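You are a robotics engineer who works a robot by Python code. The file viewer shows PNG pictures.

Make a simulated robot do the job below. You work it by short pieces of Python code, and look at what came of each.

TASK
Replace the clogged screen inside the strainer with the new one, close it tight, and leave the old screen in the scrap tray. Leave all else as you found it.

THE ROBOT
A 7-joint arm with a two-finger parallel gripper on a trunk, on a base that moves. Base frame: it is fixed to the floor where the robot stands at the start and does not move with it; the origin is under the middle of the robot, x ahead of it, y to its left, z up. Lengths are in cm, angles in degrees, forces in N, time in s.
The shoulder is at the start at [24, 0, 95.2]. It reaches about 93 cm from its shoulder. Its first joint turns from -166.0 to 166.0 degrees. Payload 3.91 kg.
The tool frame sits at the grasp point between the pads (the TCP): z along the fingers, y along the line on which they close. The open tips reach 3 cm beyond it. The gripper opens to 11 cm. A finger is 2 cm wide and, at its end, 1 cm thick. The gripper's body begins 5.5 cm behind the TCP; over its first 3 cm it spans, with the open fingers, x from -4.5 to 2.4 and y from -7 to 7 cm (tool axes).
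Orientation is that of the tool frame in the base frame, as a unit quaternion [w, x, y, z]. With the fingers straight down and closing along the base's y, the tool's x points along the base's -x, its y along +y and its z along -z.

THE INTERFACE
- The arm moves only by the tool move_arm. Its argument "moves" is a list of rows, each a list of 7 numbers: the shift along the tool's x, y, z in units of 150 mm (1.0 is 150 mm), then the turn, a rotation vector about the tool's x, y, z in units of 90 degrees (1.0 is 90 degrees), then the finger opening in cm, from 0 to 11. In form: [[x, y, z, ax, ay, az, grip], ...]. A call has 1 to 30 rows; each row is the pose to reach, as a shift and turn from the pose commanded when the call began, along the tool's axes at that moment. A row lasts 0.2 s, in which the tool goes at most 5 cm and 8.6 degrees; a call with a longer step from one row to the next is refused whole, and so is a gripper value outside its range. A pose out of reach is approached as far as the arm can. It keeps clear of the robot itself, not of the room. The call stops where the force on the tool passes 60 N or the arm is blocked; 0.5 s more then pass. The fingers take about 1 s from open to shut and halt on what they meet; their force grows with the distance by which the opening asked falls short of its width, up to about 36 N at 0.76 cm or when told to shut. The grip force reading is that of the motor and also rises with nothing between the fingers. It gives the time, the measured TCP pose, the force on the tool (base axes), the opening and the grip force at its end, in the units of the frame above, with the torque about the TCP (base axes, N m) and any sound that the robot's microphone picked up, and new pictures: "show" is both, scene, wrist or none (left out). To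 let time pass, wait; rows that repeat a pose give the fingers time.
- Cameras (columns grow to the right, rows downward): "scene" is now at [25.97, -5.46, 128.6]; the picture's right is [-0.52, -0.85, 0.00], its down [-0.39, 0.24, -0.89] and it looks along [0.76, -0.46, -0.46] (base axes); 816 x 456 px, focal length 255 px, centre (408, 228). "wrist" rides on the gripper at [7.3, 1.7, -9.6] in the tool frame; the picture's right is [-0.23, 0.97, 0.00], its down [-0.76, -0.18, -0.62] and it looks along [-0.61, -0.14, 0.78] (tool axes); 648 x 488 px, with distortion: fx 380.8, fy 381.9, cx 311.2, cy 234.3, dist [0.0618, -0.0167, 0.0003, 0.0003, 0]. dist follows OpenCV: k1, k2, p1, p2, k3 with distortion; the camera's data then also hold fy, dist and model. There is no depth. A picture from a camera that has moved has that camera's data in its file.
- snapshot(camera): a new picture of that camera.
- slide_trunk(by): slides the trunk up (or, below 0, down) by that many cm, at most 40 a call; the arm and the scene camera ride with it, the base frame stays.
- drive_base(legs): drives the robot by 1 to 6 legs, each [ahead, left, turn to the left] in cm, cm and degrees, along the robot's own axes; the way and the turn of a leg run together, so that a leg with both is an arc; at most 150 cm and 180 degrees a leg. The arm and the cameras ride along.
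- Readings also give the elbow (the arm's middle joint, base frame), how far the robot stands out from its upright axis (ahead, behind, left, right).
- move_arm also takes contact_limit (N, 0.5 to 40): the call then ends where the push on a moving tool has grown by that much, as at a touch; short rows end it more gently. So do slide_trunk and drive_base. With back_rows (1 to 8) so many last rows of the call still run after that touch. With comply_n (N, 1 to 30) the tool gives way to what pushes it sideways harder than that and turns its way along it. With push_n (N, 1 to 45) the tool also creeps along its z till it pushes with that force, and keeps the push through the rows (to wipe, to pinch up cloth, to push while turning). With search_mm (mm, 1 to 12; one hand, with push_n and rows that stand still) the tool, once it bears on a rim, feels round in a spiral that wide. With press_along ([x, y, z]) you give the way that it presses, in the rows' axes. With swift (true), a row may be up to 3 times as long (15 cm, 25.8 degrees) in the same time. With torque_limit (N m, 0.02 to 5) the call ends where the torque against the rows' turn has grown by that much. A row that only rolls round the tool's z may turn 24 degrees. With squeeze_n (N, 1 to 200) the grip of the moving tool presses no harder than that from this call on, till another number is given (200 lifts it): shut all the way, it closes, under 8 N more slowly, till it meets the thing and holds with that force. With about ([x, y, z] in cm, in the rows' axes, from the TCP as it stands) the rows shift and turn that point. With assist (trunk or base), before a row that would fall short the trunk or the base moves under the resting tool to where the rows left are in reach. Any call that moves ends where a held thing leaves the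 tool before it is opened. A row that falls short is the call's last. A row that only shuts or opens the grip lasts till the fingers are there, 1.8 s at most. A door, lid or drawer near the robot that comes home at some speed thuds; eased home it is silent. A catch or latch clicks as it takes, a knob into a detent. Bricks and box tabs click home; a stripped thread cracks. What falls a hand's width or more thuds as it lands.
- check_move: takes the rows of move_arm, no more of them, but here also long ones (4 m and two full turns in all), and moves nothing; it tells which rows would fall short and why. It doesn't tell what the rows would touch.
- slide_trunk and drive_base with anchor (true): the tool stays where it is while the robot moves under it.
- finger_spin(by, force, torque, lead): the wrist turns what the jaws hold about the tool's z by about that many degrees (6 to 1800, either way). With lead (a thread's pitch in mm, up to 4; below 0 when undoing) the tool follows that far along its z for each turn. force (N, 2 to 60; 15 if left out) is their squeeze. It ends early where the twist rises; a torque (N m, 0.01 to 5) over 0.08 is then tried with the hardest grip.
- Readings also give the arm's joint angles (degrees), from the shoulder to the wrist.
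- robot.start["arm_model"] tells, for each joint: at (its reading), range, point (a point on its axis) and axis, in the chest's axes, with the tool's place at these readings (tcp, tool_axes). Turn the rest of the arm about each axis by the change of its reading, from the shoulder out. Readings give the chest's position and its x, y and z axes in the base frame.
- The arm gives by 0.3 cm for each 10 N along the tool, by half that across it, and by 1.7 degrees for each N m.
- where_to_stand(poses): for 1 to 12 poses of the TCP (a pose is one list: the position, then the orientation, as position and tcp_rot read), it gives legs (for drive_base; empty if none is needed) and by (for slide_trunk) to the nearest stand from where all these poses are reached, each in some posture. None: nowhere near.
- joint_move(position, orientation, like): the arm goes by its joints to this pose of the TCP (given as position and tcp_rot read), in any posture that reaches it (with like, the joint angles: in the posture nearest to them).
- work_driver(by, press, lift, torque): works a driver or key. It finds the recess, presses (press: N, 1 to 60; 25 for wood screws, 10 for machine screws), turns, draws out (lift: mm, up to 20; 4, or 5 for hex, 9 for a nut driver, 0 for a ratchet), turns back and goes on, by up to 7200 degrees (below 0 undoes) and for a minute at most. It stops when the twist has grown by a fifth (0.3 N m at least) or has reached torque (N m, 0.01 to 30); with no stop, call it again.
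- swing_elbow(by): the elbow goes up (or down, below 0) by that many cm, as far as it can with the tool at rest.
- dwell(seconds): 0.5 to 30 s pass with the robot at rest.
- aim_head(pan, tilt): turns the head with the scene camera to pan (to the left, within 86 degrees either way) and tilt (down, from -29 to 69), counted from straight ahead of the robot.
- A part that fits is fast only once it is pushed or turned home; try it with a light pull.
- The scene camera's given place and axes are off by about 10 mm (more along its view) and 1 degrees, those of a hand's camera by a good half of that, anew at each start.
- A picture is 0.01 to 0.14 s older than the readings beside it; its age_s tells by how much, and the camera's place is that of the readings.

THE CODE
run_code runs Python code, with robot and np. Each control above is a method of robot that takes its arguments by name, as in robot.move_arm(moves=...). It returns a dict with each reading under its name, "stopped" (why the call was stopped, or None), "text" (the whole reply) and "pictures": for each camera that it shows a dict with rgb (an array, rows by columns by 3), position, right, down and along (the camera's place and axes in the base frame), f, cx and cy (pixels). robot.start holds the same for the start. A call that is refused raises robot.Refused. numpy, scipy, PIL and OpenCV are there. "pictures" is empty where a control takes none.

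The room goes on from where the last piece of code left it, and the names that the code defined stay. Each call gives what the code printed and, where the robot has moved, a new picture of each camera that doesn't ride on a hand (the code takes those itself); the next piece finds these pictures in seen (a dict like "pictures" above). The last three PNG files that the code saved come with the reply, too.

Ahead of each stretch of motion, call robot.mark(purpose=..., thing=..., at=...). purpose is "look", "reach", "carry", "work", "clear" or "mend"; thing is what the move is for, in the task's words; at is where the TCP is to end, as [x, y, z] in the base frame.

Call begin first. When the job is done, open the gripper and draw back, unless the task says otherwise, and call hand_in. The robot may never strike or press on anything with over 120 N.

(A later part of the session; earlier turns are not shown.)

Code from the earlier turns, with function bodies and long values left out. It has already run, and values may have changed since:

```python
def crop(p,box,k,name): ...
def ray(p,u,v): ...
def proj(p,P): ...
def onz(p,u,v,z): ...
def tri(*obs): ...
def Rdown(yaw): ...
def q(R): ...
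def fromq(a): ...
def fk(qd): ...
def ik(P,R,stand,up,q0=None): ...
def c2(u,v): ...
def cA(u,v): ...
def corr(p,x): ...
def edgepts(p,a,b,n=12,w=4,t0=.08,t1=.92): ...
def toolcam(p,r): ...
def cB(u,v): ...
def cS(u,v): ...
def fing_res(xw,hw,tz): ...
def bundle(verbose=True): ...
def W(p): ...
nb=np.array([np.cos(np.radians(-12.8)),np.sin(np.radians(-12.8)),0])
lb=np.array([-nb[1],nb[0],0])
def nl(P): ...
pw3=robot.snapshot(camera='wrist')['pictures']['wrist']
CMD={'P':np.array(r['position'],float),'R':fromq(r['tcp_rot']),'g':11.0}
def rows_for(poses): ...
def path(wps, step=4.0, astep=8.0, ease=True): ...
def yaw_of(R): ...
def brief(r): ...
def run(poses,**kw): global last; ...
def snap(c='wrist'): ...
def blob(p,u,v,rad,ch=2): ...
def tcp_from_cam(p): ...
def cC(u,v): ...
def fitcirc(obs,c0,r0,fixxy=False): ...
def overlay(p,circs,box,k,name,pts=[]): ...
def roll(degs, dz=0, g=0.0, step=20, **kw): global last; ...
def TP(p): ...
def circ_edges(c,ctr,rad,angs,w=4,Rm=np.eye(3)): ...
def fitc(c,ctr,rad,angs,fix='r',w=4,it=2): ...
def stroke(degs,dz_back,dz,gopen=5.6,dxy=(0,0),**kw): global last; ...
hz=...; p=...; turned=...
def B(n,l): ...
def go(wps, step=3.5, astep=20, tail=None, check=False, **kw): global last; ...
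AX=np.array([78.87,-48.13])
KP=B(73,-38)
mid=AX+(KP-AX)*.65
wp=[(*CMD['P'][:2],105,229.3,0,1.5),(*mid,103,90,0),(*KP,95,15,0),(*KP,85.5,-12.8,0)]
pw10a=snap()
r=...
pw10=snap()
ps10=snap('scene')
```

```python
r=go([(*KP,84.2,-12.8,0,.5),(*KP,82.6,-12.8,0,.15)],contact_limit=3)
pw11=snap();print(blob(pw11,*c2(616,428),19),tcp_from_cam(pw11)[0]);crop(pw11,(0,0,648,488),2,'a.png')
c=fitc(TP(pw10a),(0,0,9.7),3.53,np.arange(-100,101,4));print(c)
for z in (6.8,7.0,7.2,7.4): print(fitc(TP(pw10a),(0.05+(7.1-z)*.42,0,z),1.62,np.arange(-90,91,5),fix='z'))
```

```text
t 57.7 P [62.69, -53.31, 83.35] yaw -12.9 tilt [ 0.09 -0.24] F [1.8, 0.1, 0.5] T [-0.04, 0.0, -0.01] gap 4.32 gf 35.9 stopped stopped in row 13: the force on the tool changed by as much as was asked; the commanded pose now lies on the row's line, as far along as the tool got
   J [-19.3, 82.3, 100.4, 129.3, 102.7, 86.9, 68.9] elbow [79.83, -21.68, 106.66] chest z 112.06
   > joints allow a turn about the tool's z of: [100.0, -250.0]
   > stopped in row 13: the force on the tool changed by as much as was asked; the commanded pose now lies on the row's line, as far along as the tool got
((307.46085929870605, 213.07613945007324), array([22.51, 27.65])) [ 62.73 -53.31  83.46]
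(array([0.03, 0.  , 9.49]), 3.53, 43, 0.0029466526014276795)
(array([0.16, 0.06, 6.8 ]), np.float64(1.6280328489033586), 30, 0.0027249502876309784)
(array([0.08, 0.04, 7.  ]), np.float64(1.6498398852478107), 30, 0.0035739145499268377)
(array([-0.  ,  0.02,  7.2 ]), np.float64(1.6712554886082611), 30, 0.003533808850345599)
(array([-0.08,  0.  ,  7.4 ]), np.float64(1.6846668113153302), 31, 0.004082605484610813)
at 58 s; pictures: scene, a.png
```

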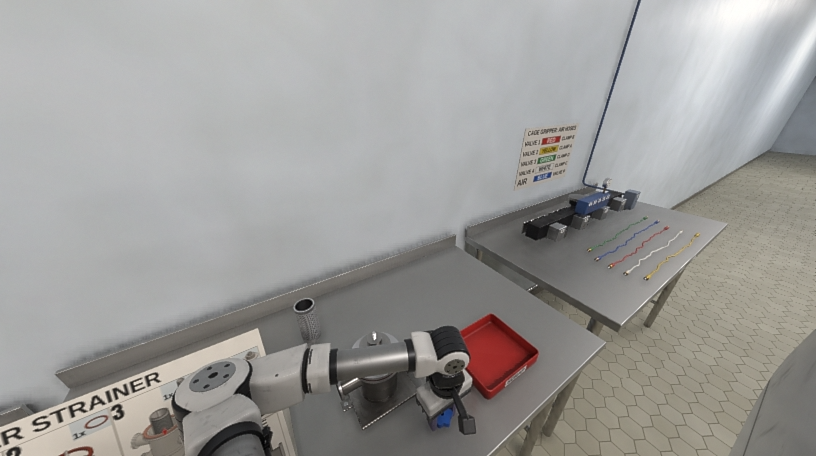

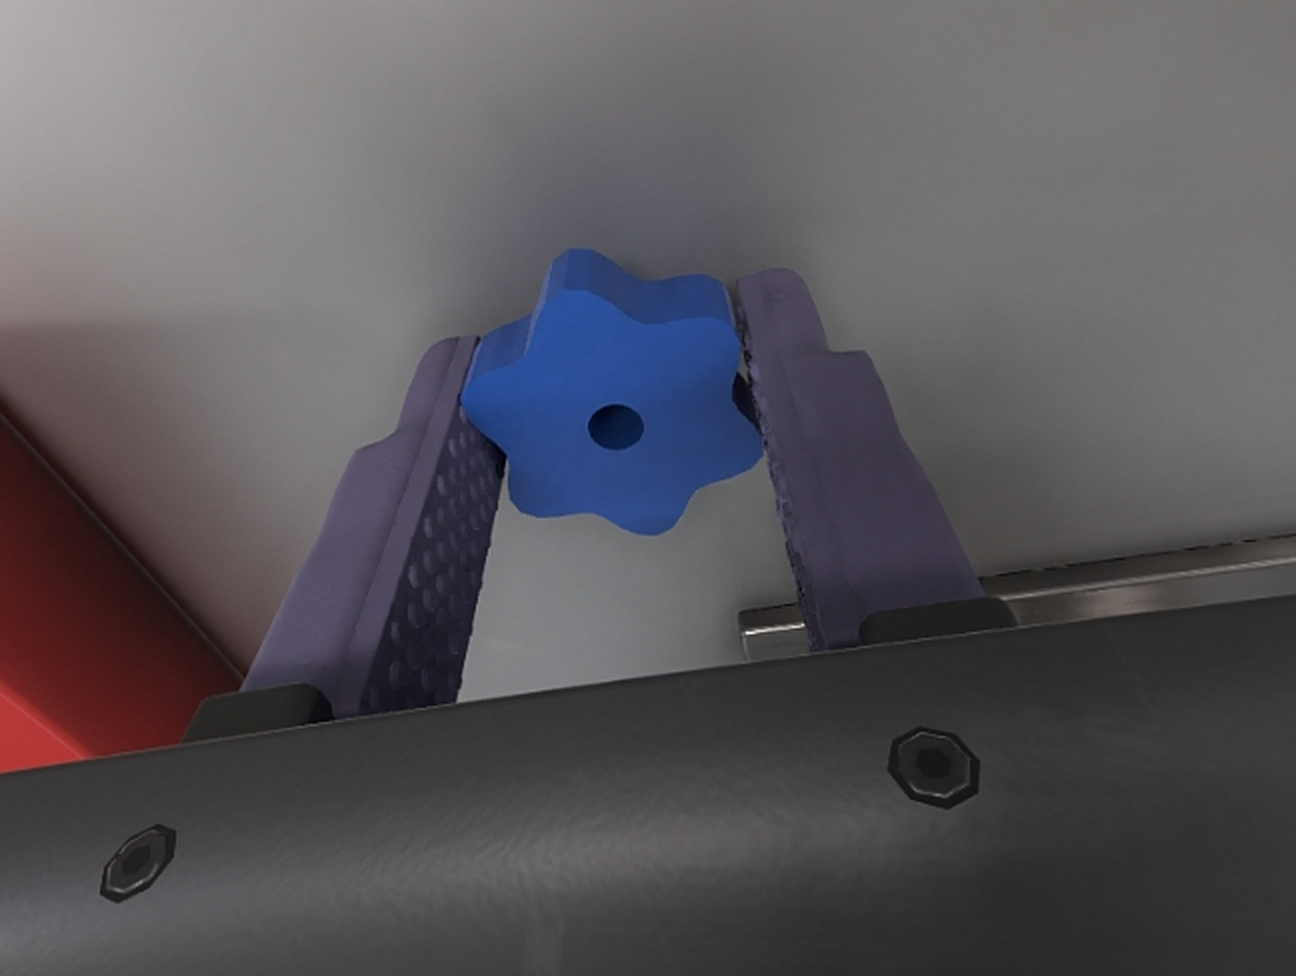

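```python
CMD['P']=np.array([*KP,83.4]);CMD['yaw']=-12.8
robot.mark(purpose='clear',thing='strainer knob',at=[*KP,88])
r=go([(*KP,83.4,-12.8,5.8),(*KP,88.5,-12.8,5.8,2.5)])
pw12=snap()
robot.mark(purpose='reach',thing='strainer cover',at=[*AX,98.7])
r=go([(*(KP+(AX-KP)*.25),100,-12.8,5.8),(*(KP+(AX-KP)*.6),104.5,-12.8,5.8),(*AX,103.5,-12.8,5.8)],step=4)
pw13=snap();ps13=snap('scene')
print(fitc(TP(pw13),(0,0,8.05),3.53,np.arange(-100,101,4),w=6),tcp_from_cam(pw13)[0])
crop(pw12,(0,0,648,488),2,'a.png');crop(pw13,(0,0,648,488),2,'b.png');crop(ps13,(320,300,500,456),6,'c.png')
```

```text
t 59.4 P [62.67, -53.21, 88.5] yaw -12.9 tilt [-0.01 -0.11] F [0.4, -0.1, -0.2] T [-0.02, -0.01, 0.0] gap 5.84 gf 0.0 stopped None
   J [-19.2, 86.0, 93.5, 130.9, 95.5, 89.9, 68.2] elbow [80.05, -21.53, 109.32] chest z 112.06
   > joints allow a turn about the tool's z of: [100.0, -240.0]
t 61.5 P [78.57, -48.18, 103.66] yaw -12.7 tilt [-0.03 -0.23] F [0.1, 0.1, 0.7] T [-0.03, 0.06, -0.01] gap 5.84 gf 0.1 stopped None
   J [-34.3, 99.7, 77.7, 114.4, 76.0, 96.8, 97.9] elbow [78.12, -12.32, 118.98] chest z 112.04
   > joints allow a turn about the tool's z of: [70.0, -280.0]
(array([-0.2 ,  0.11,  8.14]), 3.53, 43, 0.0037929841183377278) [ 78.7  -48.12 103.56]
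at 62 s; pictures: scene, a.png, b.png, c.png
```

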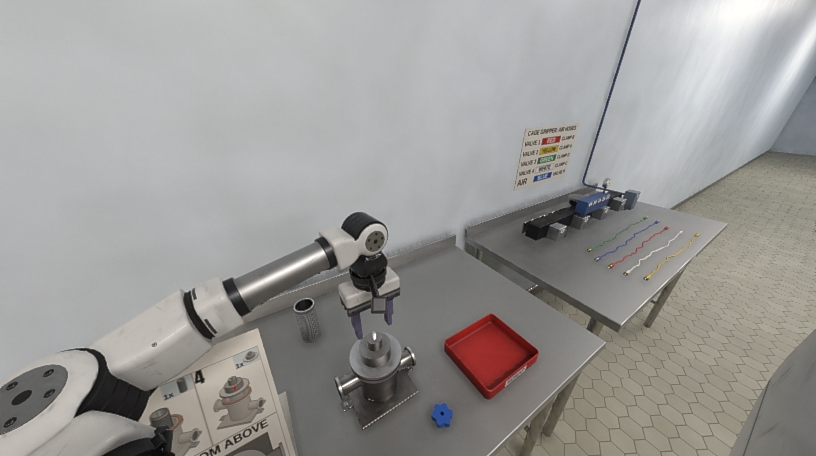

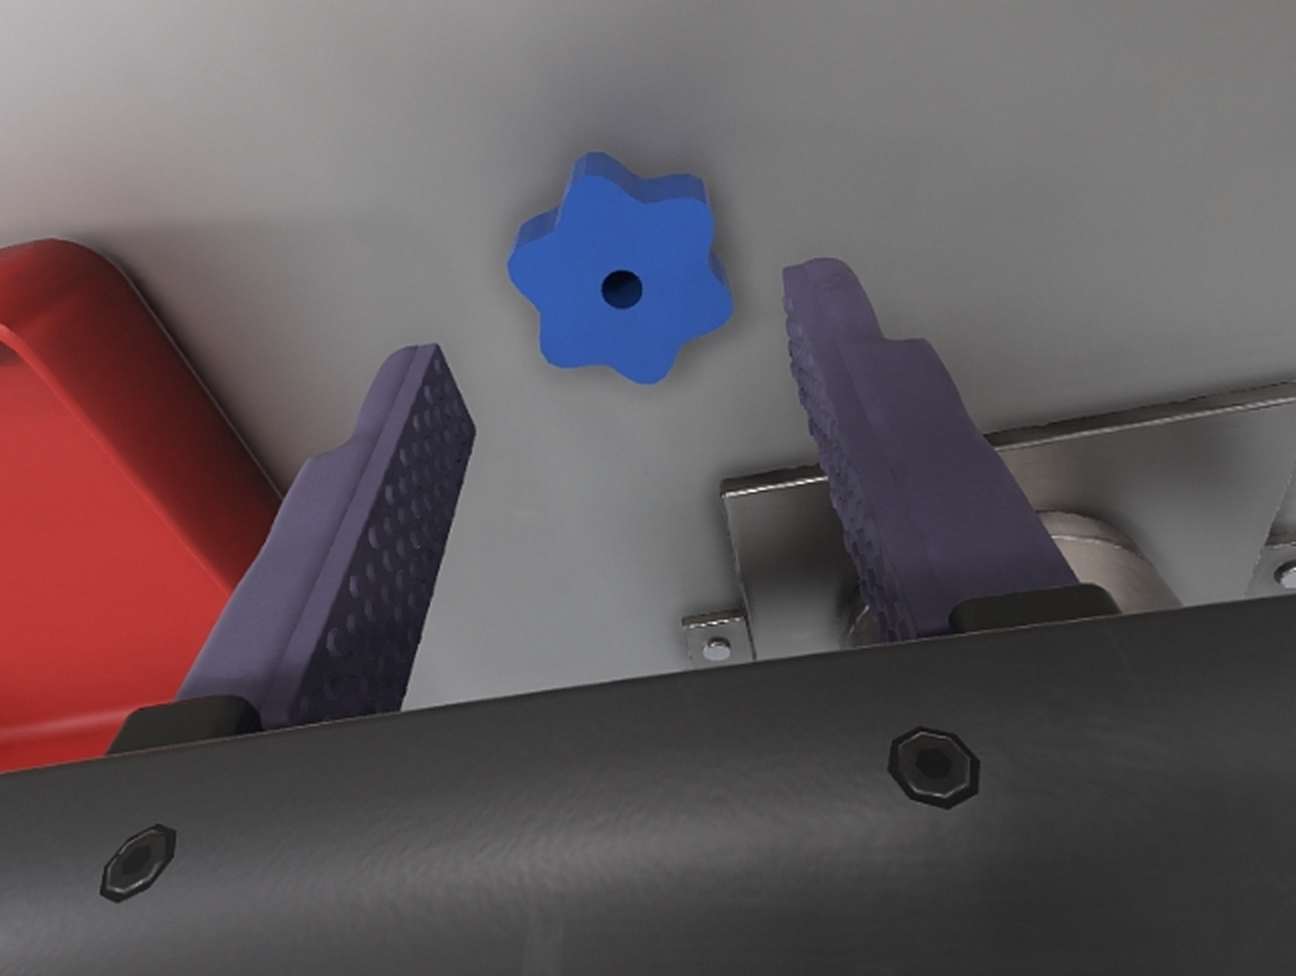

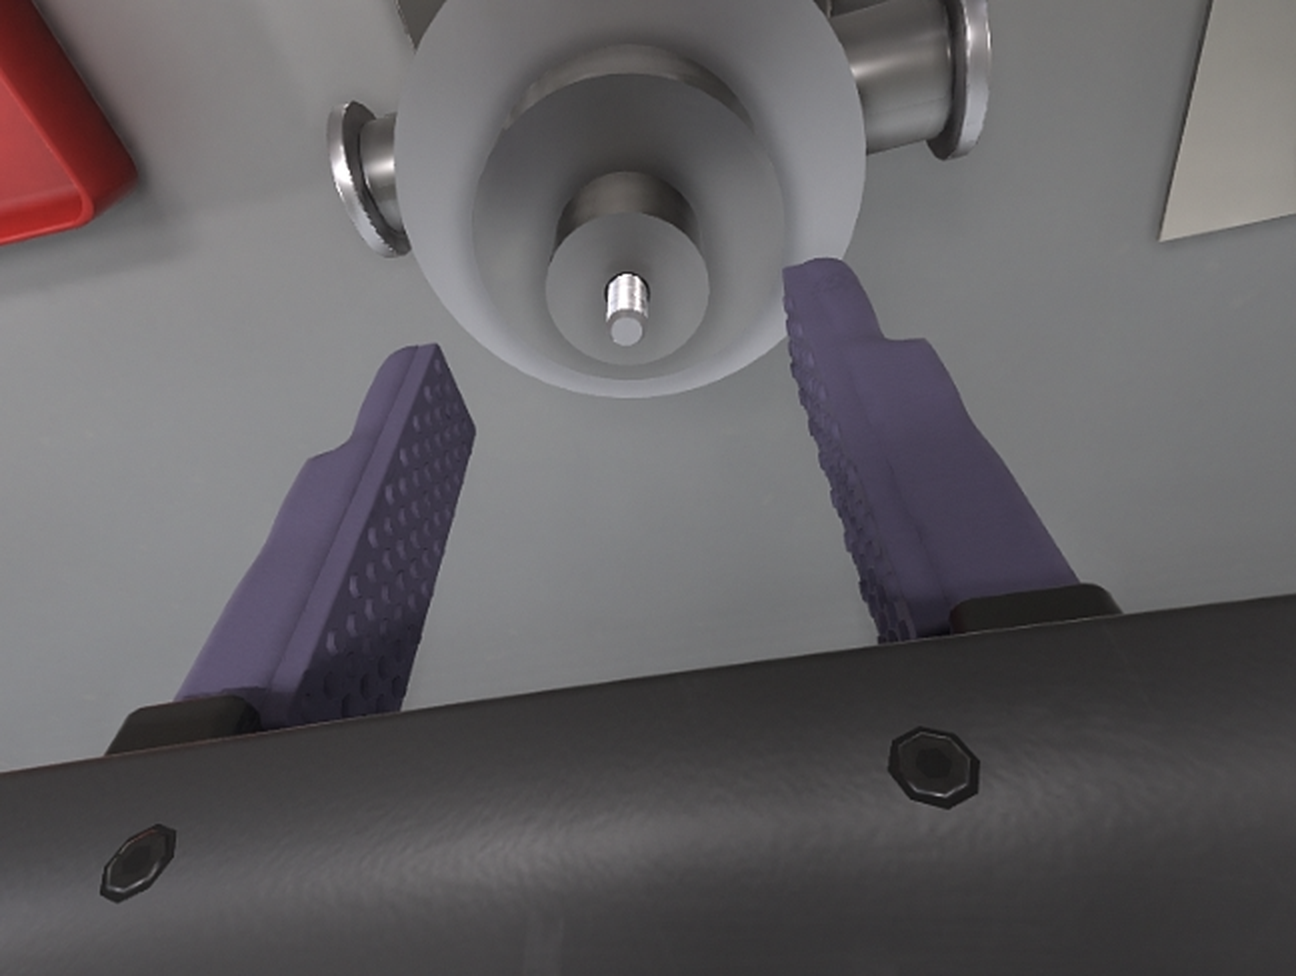

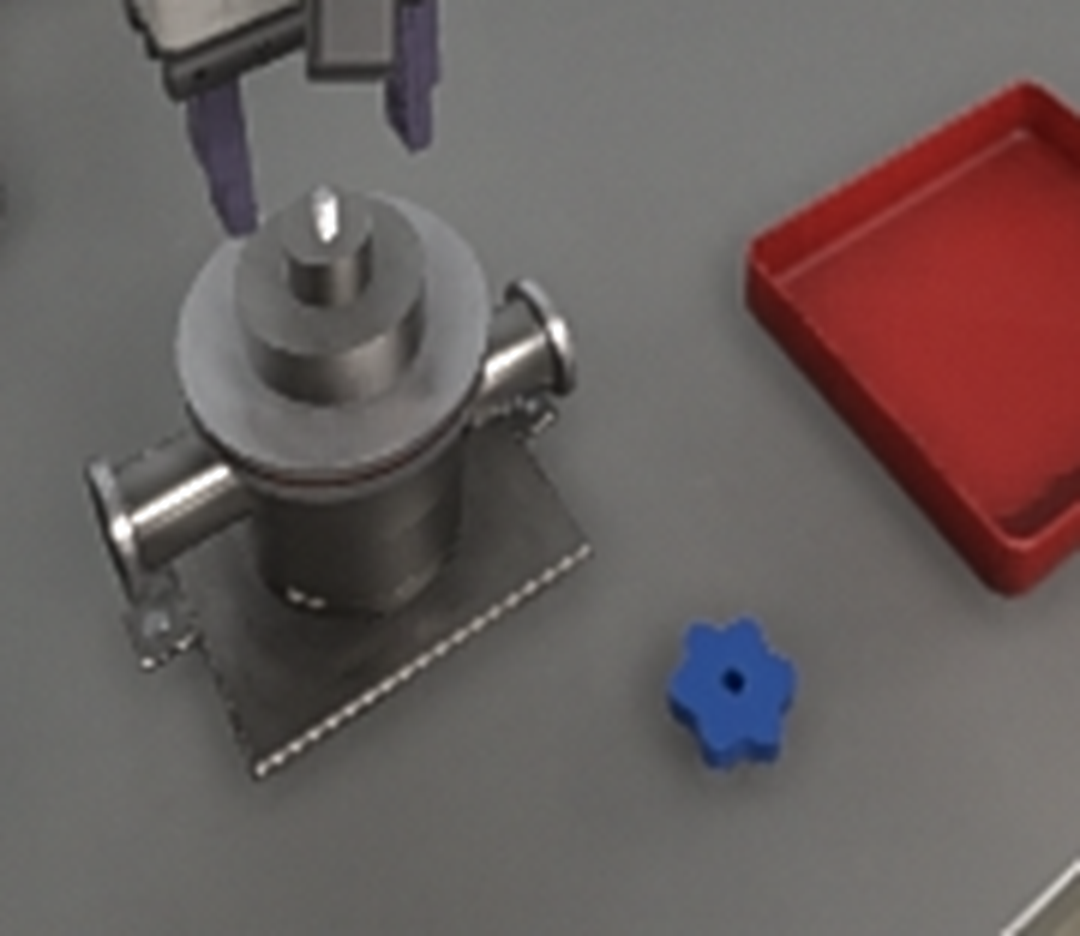

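```python
for z in (3.8,4,4.2,4.4): print(onz(TP(pw13),*c2(626.5,331),z))
print(fitc(TP(pw13),(-.2,.1,5.75),1.66,np.arange(0,360,6)))
CMD['P']=np.array([78.69,-48.19,103.6])
r=go([(*AX,98.8,-12.8,4.6)],step=2,tail=0.0);r14=r
pw14=snap()
print(fitc(TP(pw14),(0,0,3.3),3.53,np.arange(-50,51,3),w=6),fitc(TP(pw14),(0,0,.95),1.66,np.arange(0,360,6),w=6),tcp_from_cam(pw14)[0])
crop(pw14,(0,0,648,488),2,'a.png')
```

```text
[0.03 0.15 3.8 ]
[-0.08  0.13  4.  ]
[-0.18  0.1   4.2 ]
[-0.29  0.08  4.4 ]
(array([-0.19,  0.11,  5.77]), 1.66, 57, 0.002795341981040478)
t 63.6 P [78.86, -48.1, 98.66] yaw -12.9 tilt [ 0.1  -0.13] F [-0.3, -3.6, 0.4] T [0.09, 0.0, -0.01] gap 3.34 gf 36.4 stopped None
   J [-34.7, 96.3, 83.0, 116.3, 81.3, 93.3, 97.8] elbow [78.55, -12.21, 116.6] chest z 112.04
   > joints allow a turn about the tool's z of: [70.0, -270.0]
(array([0.06, 0.01, 3.23]), 3.53, 26, 0.0023927386186037847) (array([0.05, 0.01, 0.91]), 1.66, 44, 0.004641329106323866) [ 78.85 -48.29  98.57]
at 64 s; pictures: scene, a.png
```

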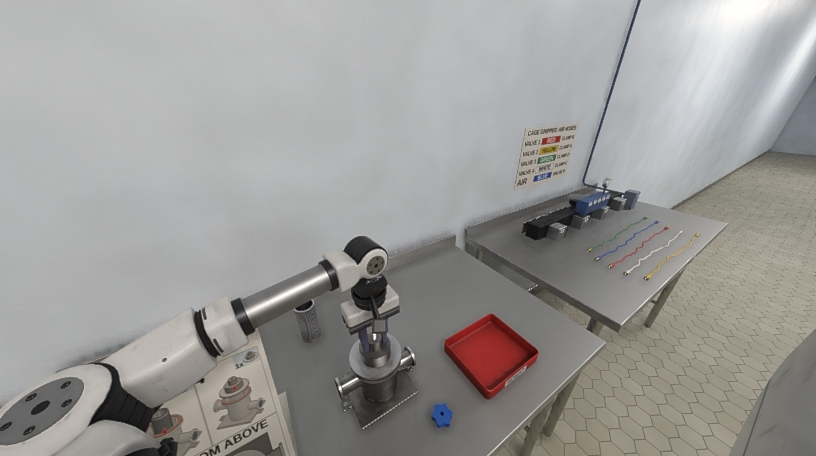

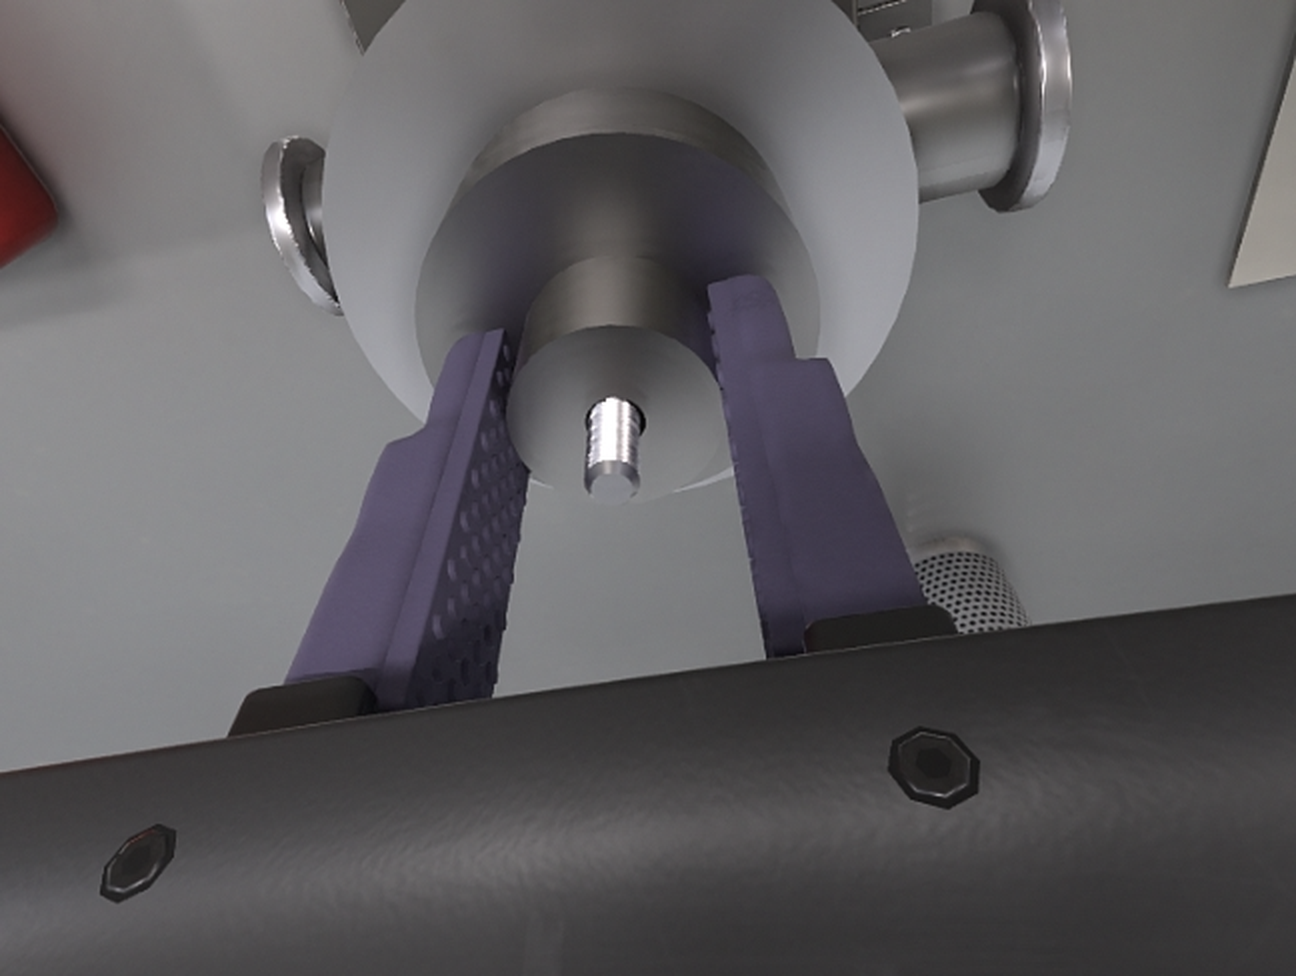

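```python
CP=B(103.5,-42)
robot.mark(purpose='carry',thing='strainer cover',at=[*CP,86.8])
CMD['P']=CMD['P']+[0.04,0.06,-0.1]
r=go([(*AX,99.5,-12.8,0,.4),(*AX,109.5,-12.8,0,1.2)],contact_limit=25);r15=r
pw15=snap();ps15=snap('scene')
print(fitc(TP(pw15),(0,0,3.3),3.53,np.arange(-50,51,3),w=6),fitc(TP(pw15),(0,0,.95),1.66,np.arange(0,360,6),w=6),tcp_from_cam(pw15)[0])
crop(pw15,(0,0,648,488),2,'a.png');crop(ps15,(300,260,480,440),6,'b.png')
```

```text
t 68.6 P [78.94, -48.27, 109.49] yaw -12.7 tilt [-0.01 -0.11] F [-0.3, -0.7, -5.4] T [0.01, -0.03, -0.05] gap 3.34 gf 35.9 stopped None
   J [-33.5, 104.1, 72.1, 109.9, 70.3, 101.2, 99.4] elbow [77.75, -12.78, 121.78] chest z 112.04
   > joints allow a turn about the tool's z of: [70.0, -280.0]
(array([0.06, 0.01, 3.22]), 3.53, 29, 0.002647531286733784) (array([0.05, 0.01, 0.91]), 1.66, 51, 0.004796945612301817) [ 78.93 -48.29 109.63]
at 69 s; pictures: scene, a.png, b.png
```

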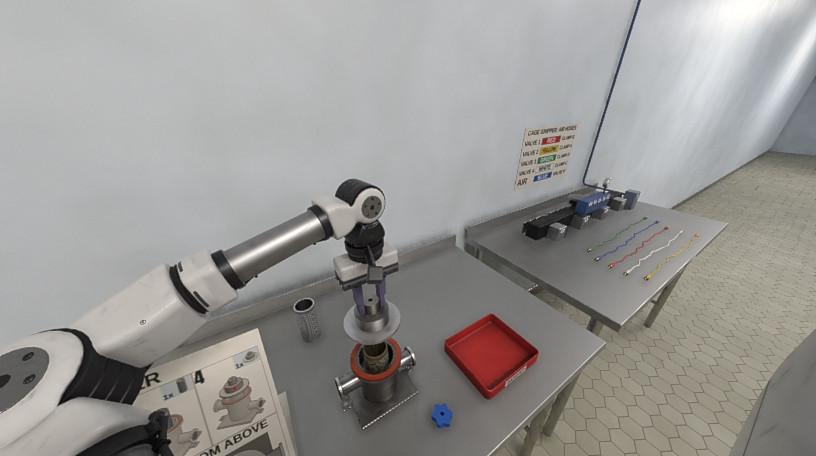

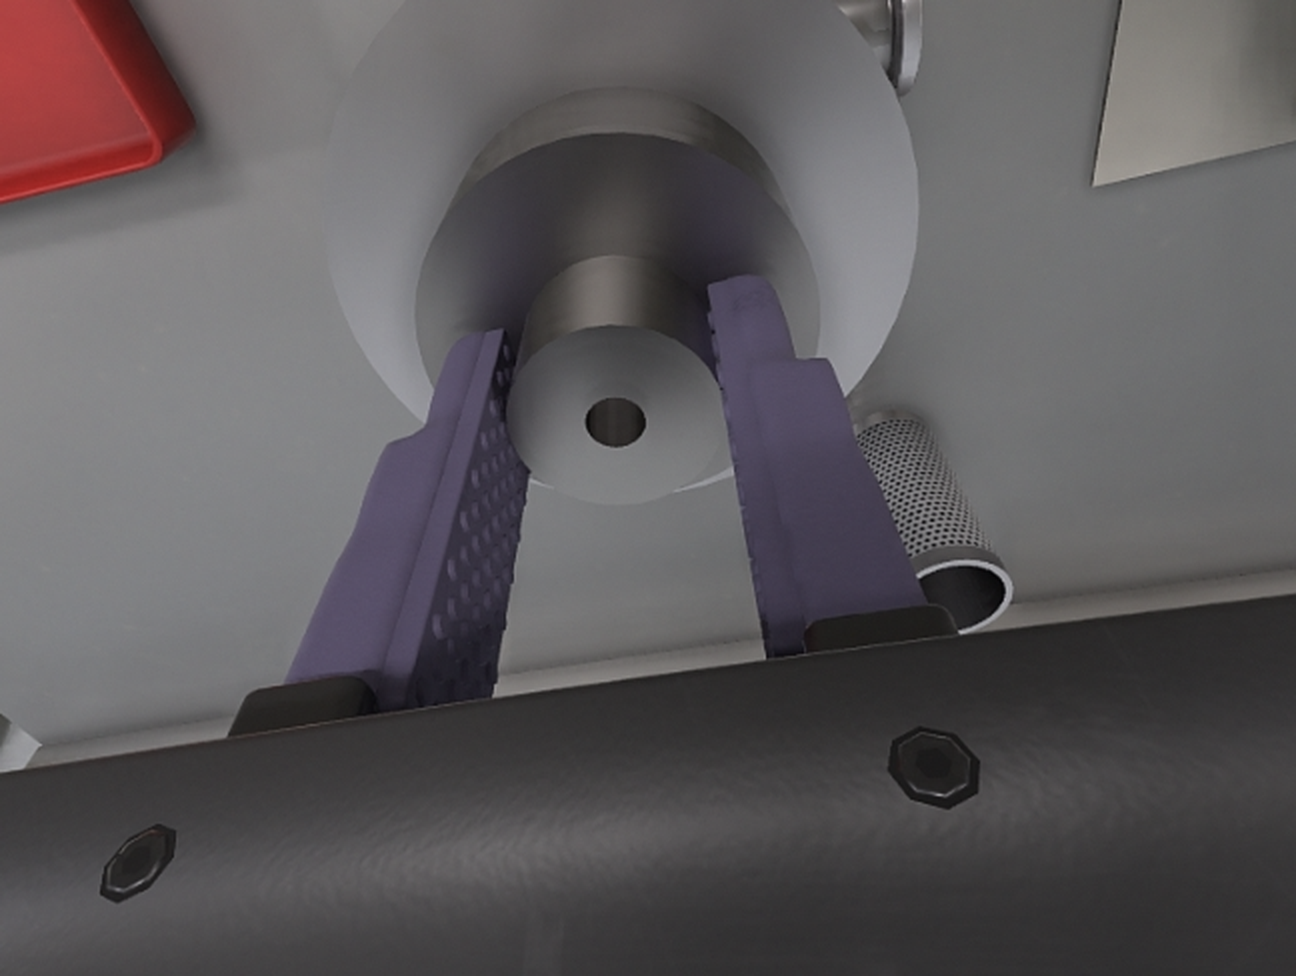

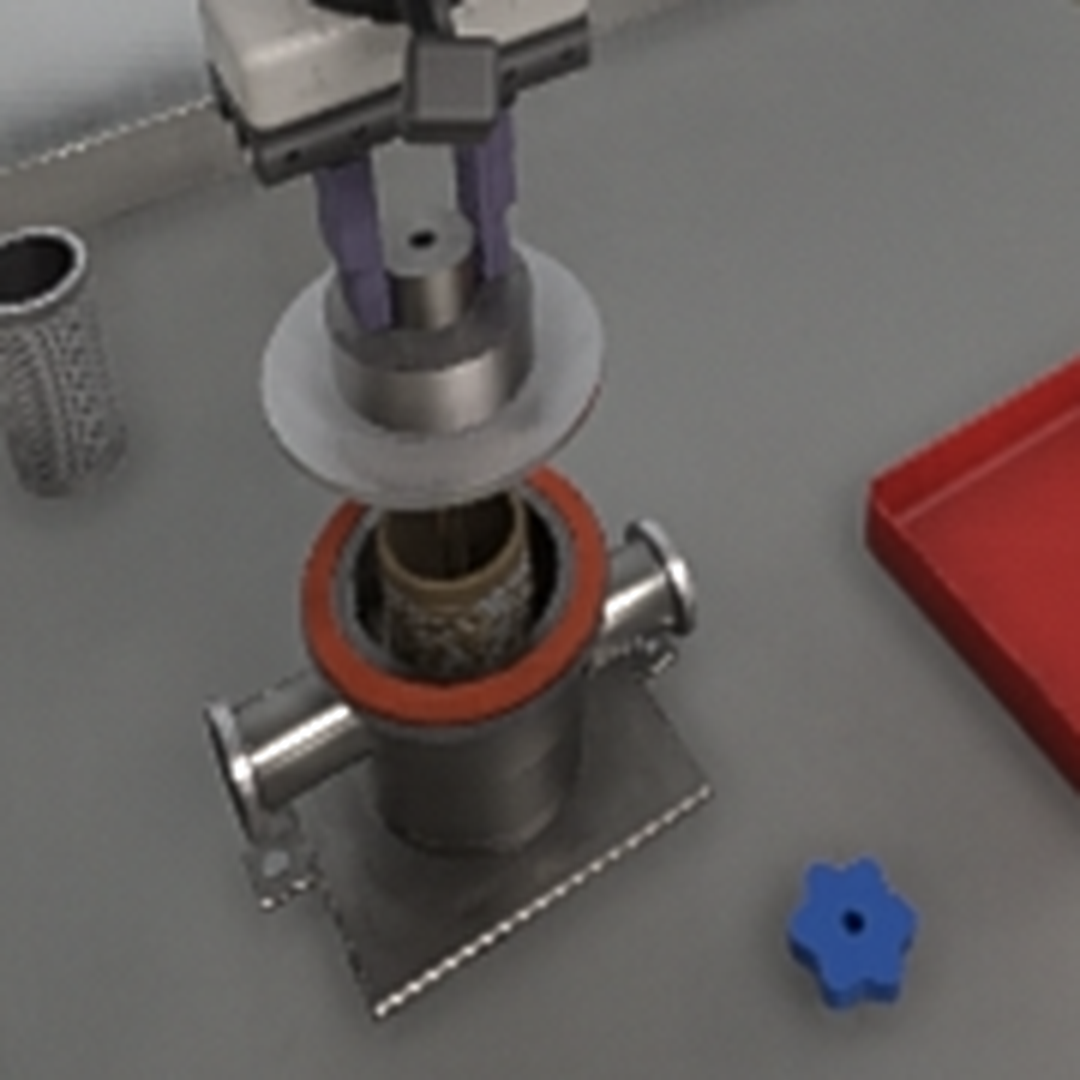

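```python
CP=B(101.5,-44.5)
robot.mark(purpose='carry',thing='strainer cover',at=[*CP,86.7])
d=CP-AX
wp=[(*(AX+.5*d),109,-12.8,0),(*(AX+.85*d),104,-12.8,0),(*CP,97,-12.8,0),(*CP,89,-12.8,0)]
r=go(wp,step=3.5)
ps16=snap('scene')
if not r['stopped']:
    r=go([(*CP,87.6,-12.8,0,.5),(*CP,86.0,-12.8,0,.2)],contact_limit=6)
r16=r;pw16=snap()
print(fitc(TP(pw16),(0,0,3.3),3.53,np.arange(-50,51,3),w=6),fitc(TP(pw16),(0,0,.95),1.66,np.arange(0,360,6),w=6),tcp_from_cam(pw16)[0],CP)
crop(pw16,(0,0,648,488),2,'a.png')
```

```text
t 72.4 P [89.24, -66.21, 89.06] yaw -12.7 tilt [-0.03 -0.23] F [-0.3, -0.8, -6.6] T [-0.01, 0.02, 0.02] gap 3.34 gf 36.2 stopped None
   J [-3.5, 90.0, 93.6, 69.9, 88.8, 86.4, 113.5] elbow [79.01, -31.47, 111.67] chest z 112.03
   > joints allow a turn about the tool's z of: [50.0, -280.0]
t 75.4 P [89.19, -66.05, 86.71] yaw -12.7 tilt [ 0.1  -0.13] F [0.5, 0.4, -4.4] T [0.04, -0.12, -0.02] gap 3.34 gf 36.0 stopped stopped in row 13: the force on the tool changed by as much as was asked; the commanded pose now lies on the row's line, as far along as the tool got
   J [-3.4, 88.2, 95.0, 69.8, 90.0, 84.5, 113.5] elbow [78.77, -31.56, 110.66] chest z 112.03
   > joints allow a turn about the tool's z of: [50.0, -280.0]
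   > stopped in row 13: the force on the tool changed by as much as was asked; the commanded pose now lies on the row's line, as far along as the tool got
(array([0.05, 0.01, 3.24]), 3.53, 32, 0.0024726755706765413) (array([0.04, 0.  , 0.92]), 1.66, 54, 0.0038967796263614796) [ 89.12 -66.09  86.79] [ 89.12 -65.88]
at 75 s; pictures: scene, a.png
```

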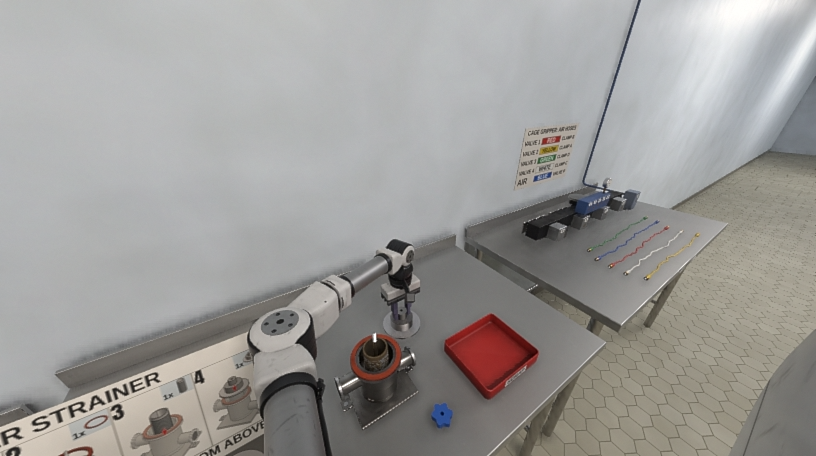

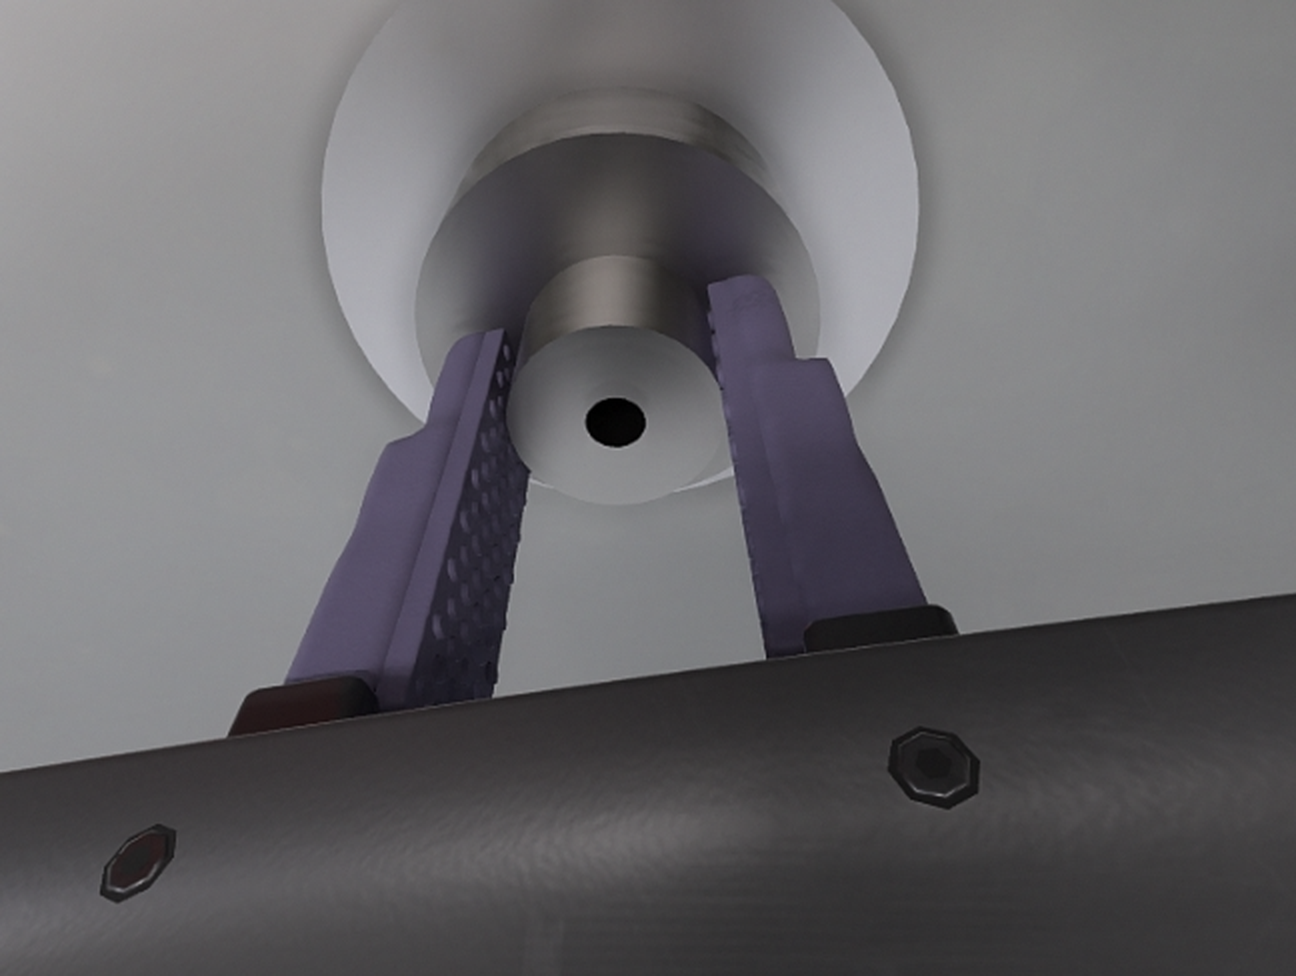

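```python
CPm=np.array([89.16,-66.06]);CMD['P']=np.array([*CPm,86.78]);CMD['yaw']=-12.8
robot.mark(purpose='clear',thing='strainer cover',at=[*CPm,92])
r=go([(*CPm,86.7,-12.8,5.2),(*CPm,92,-12.8,7.2,2.6)])
pw17=snap();r17=r
robot.mark(purpose='reach',thing='old screen',at=[*AX,95.6])
d=AX-CPm
r=go([(*(CPm+d*.25),100,-12.8,7.2),(*(CPm+d*.6),104.3,-12.8,7.2),(*AX,103.8,-12.8,7.2)],step=4);r18=r
pw18=snap();ps18=snap('scene')
print(fitc(TP(pw17),(0,0,8.5),3.53,np.arange(-100,101,4),w=6),tcp_from_cam(pw17)[0],tcp_from_cam(pw18)[0])
crop(pw18,(0,0,648,488),2,'a.png');crop(pw18,(190,0,440,210),5,'b.png');crop(ps18,(320,300,440,440),8,'c.png')
```

```text
t 77.7 P [89.08, -65.99, 91.89] yaw -12.7 tilt [ 0.1  -0.13] F [-0.1, 0.0, -0.3] T [0.02, 0.0, 0.01] gap 7.16 gf 0.2 stopped None
   J [-3.7, 92.2, 92.5, 70.2, 87.2, 88.3, 113.4] elbow [79.05, -31.4, 113.04] chest z 112.04
   > joints allow a turn about the tool's z of: [50.0, -280.0]
t 79.8 P [78.8, -48.03, 103.72] yaw -12.7 tilt [ 0.33 -0.15] F [-0.2, -0.1, 0.0] T [-0.03, 0.02, -0.01] gap 7.16 gf 0.1 stopped None
   J [-34.9, 101.2, 78.4, 114.4, 75.2, 95.5, 98.5] elbow [77.93, -12.31, 119.6] chest z 112.04
   > joints allow a turn about the tool's z of: [70.0, -280.0]
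(array([0.14, 0.01, 8.43]), 3.53, 39, 0.0038802023385944295) [ 89.17 -66.07  91.96] [ 78.82 -47.95 103.68]
at 80 s; pictures: scene, a.png, b.png, c.png
```

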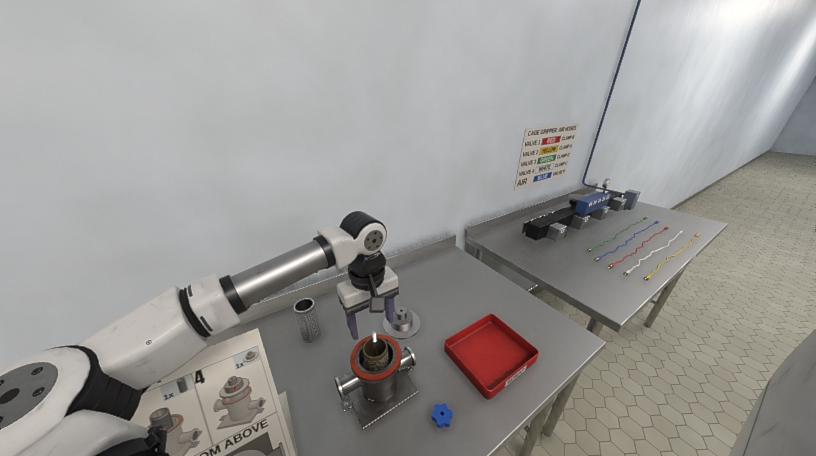

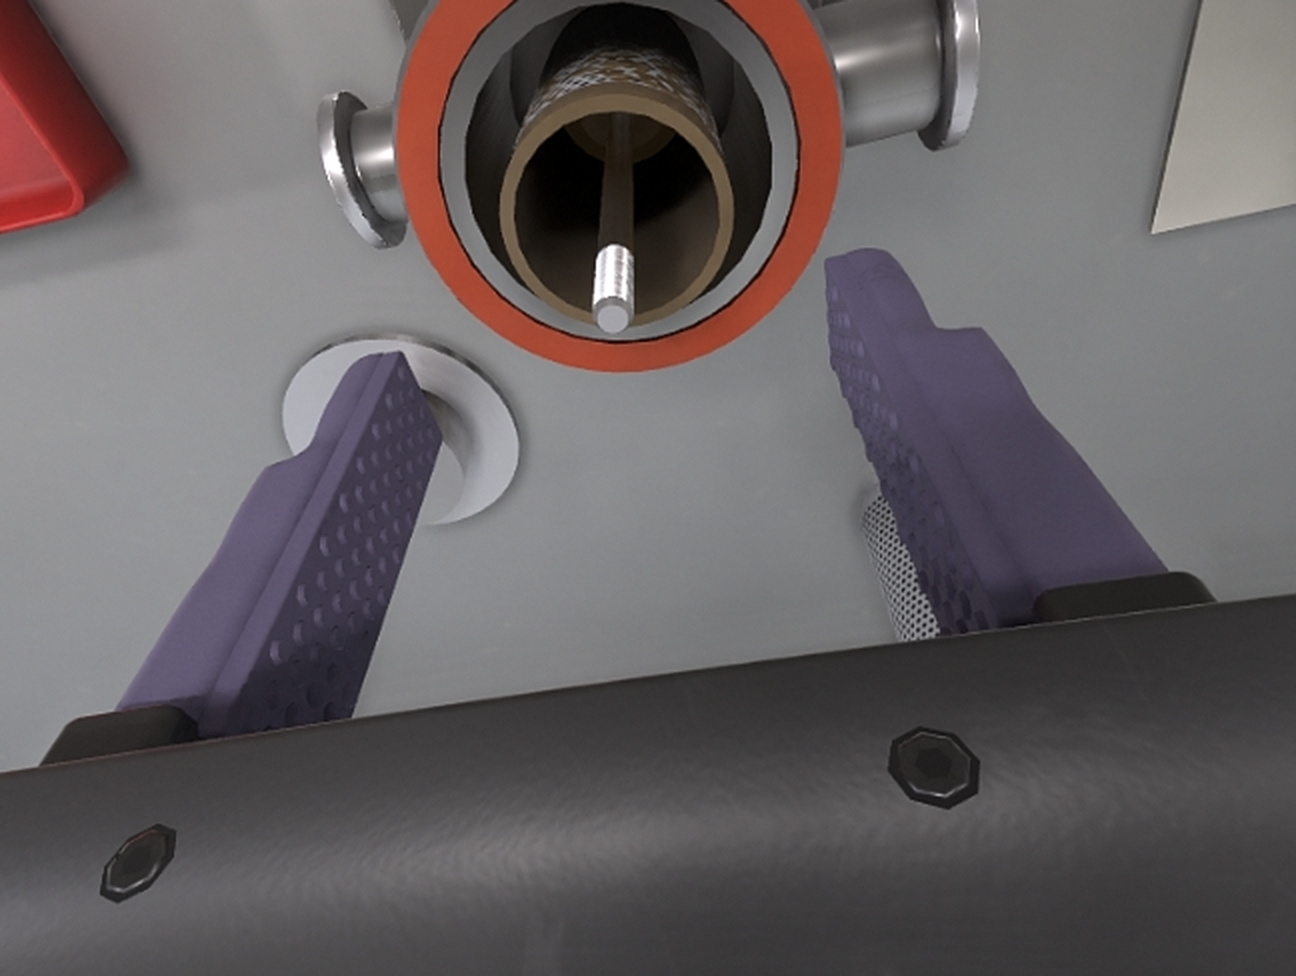

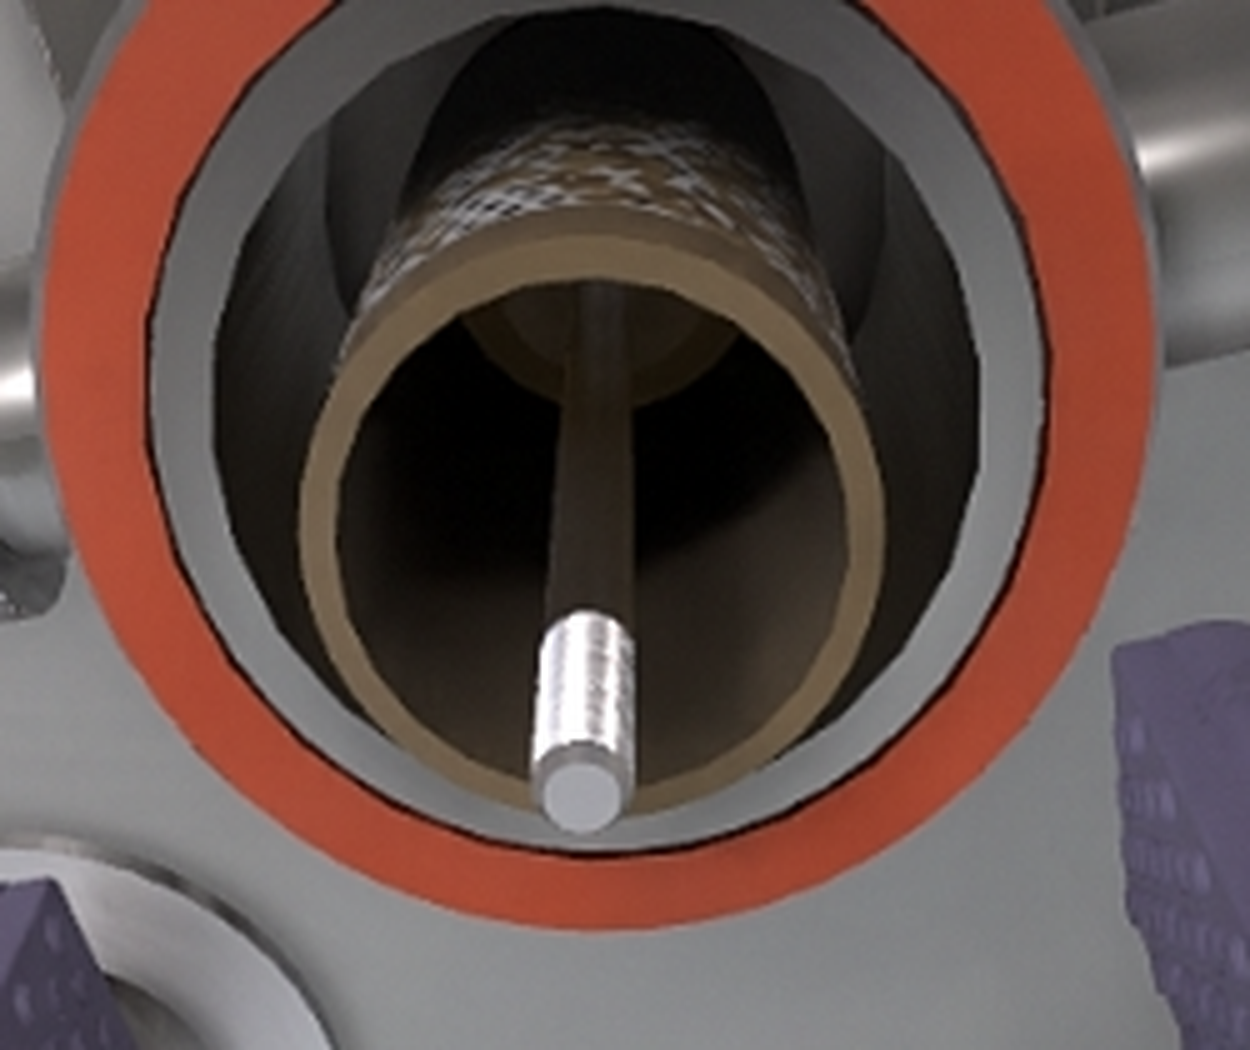

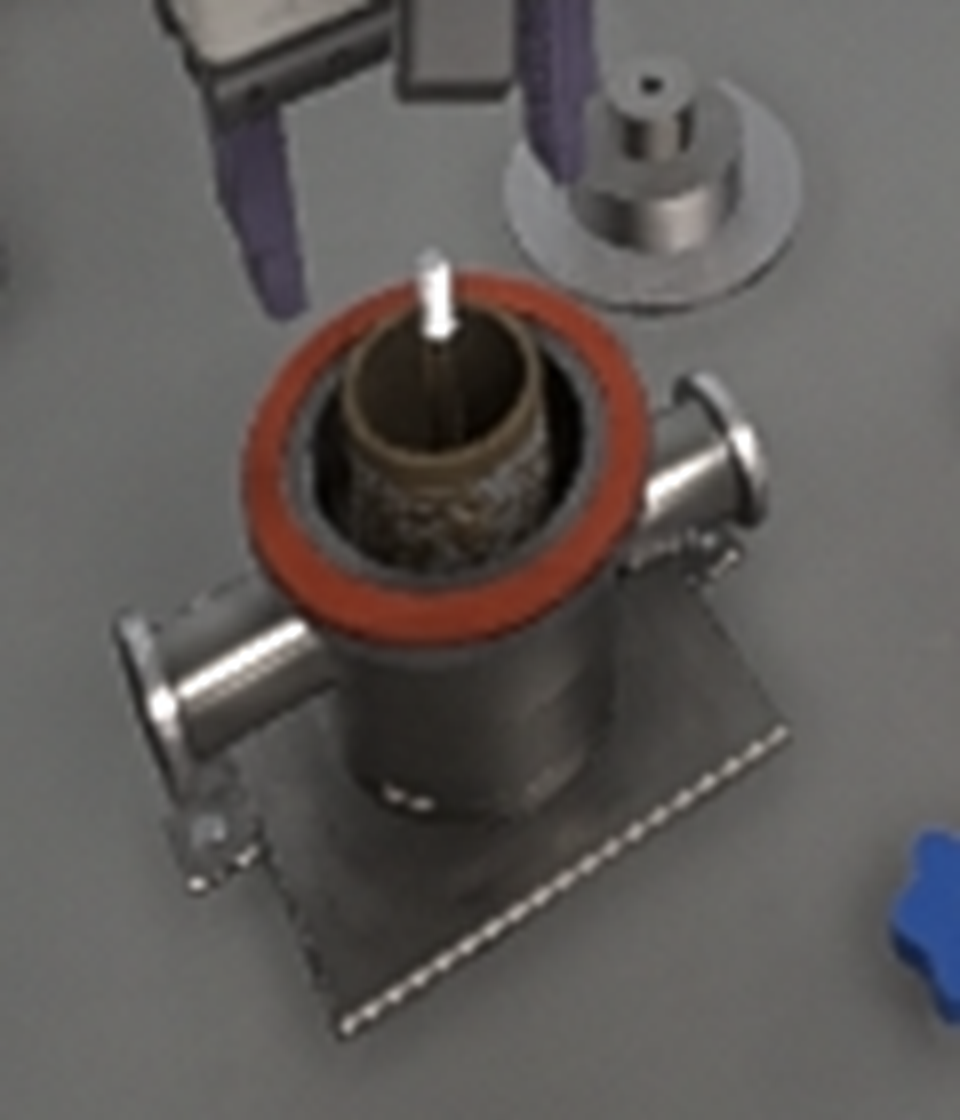

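```python
c=TP(pw18)
print('rod',onz(c,*cC(582,797),4.3))
print('gasket out',fitc(c,(0.05,-.1,11.8),5.7,np.arange(50,311,4),fix='z',w=5))
print('bore',fitc(c,(0.05,-.1,11.9),3.95,np.r_[np.arange(-110,111,4)],fix='z',w=5))
for z in (8.6,8.8,9.0,9.2,9.4):
    print('rim',fitc(c,(0.05+(9-z)*.38,-.1,z),2.65,np.r_[np.arange(70,150,4),np.arange(210,290,4)],fix='z',w=4),fitc(c,(0.05+(9-z)*.38,-.1,z),2.32,np.arange(-150,150,4),fix='z',w=3))
print('floor',[onz(c,*cC(*uv),21.5) for uv in [(465,320),(735,330),(560,402),(640,402),(495,312),(695,305),(327,170),(885,190)]])
g=(255*(pw18['rgb']/255.)**.5).astype(np.uint8);crop({'rgb':g},(230,0,400,130),7,'a.png')
for k in [(0,0,0)]:
    print('new',fitc(W(pw3),(105.8,-43.3,92),2.65,np.arange(-90,91,8),fix='z',w=2))
```

```text
rod [ 0.07 -0.1   4.3 ]
gasket out (array([ 0.06, -0.09, 11.8 ]), np.float64(5.715784264640406), 63, 0.007476743115049089)
bore (array([ 0.03, -0.11, 11.9 ]), np.float64(4.014910328720141), 49, 0.007306741529897742)
rim (array([ 0.25, -0.05,  8.6 ]), np.float64(2.668498469643768), 40, 0.004401236084438764) (array([ 0.24, -0.05,  8.6 ]), np.float64(2.338281465750672), 75, 0.004627614641286915)
rim (array([ 0.18, -0.07,  8.8 ]), np.float64(2.6995384675811227), 40, 0.0037035682605923714) (array([ 0.17, -0.07,  8.8 ]), np.float64(2.3655167147046554), 75, 0.00513598544269156)
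rim (array([ 0.11, -0.09,  9.  ]), np.float64(2.730453289623827), 40, 0.003954581683444758) (array([ 0.09, -0.09,  9.  ]), np.float64(2.3917627640075976), 75, 0.004539265678488835)
rim (array([ 0.03, -0.11,  9.2 ]), np.float64(2.7612487453739516), 40, 0.003994840388626741) (array([ 0.02, -0.12,  9.2 ]), np.float64(2.4189769378058927), 75, 0.005263102113841178)
rim (array([-0.06,  0.05,  9.4 ]), np.float64(2.620925292113145), 40, 0.010311892007664136) (array([-0.05, -0.14,  9.4 ]), np.float64(2.446190237530054), 75, 0.005188931499660487)
floor [array([-0.61, -2.39, 21.5 ]), array([-1.65,  1.48, 21.5 ]), array([-2.05, -1.3 , 21.5 ]), array([-2.32, -0.12, 21.5 ]), array([-0.61, -1.93, 21.5 ]), array([-1.18,  0.97, 21.5 ]), array([ 1.7 , -3.75, 21.5 ]), array([-0.34,  3.88, 21.5 ])]
new (array([105.81, -43.31,  92.  ]), np.float64(2.448766899130409), 23, 0.011462617074859072)
at 80 s; pictures: a.png
```

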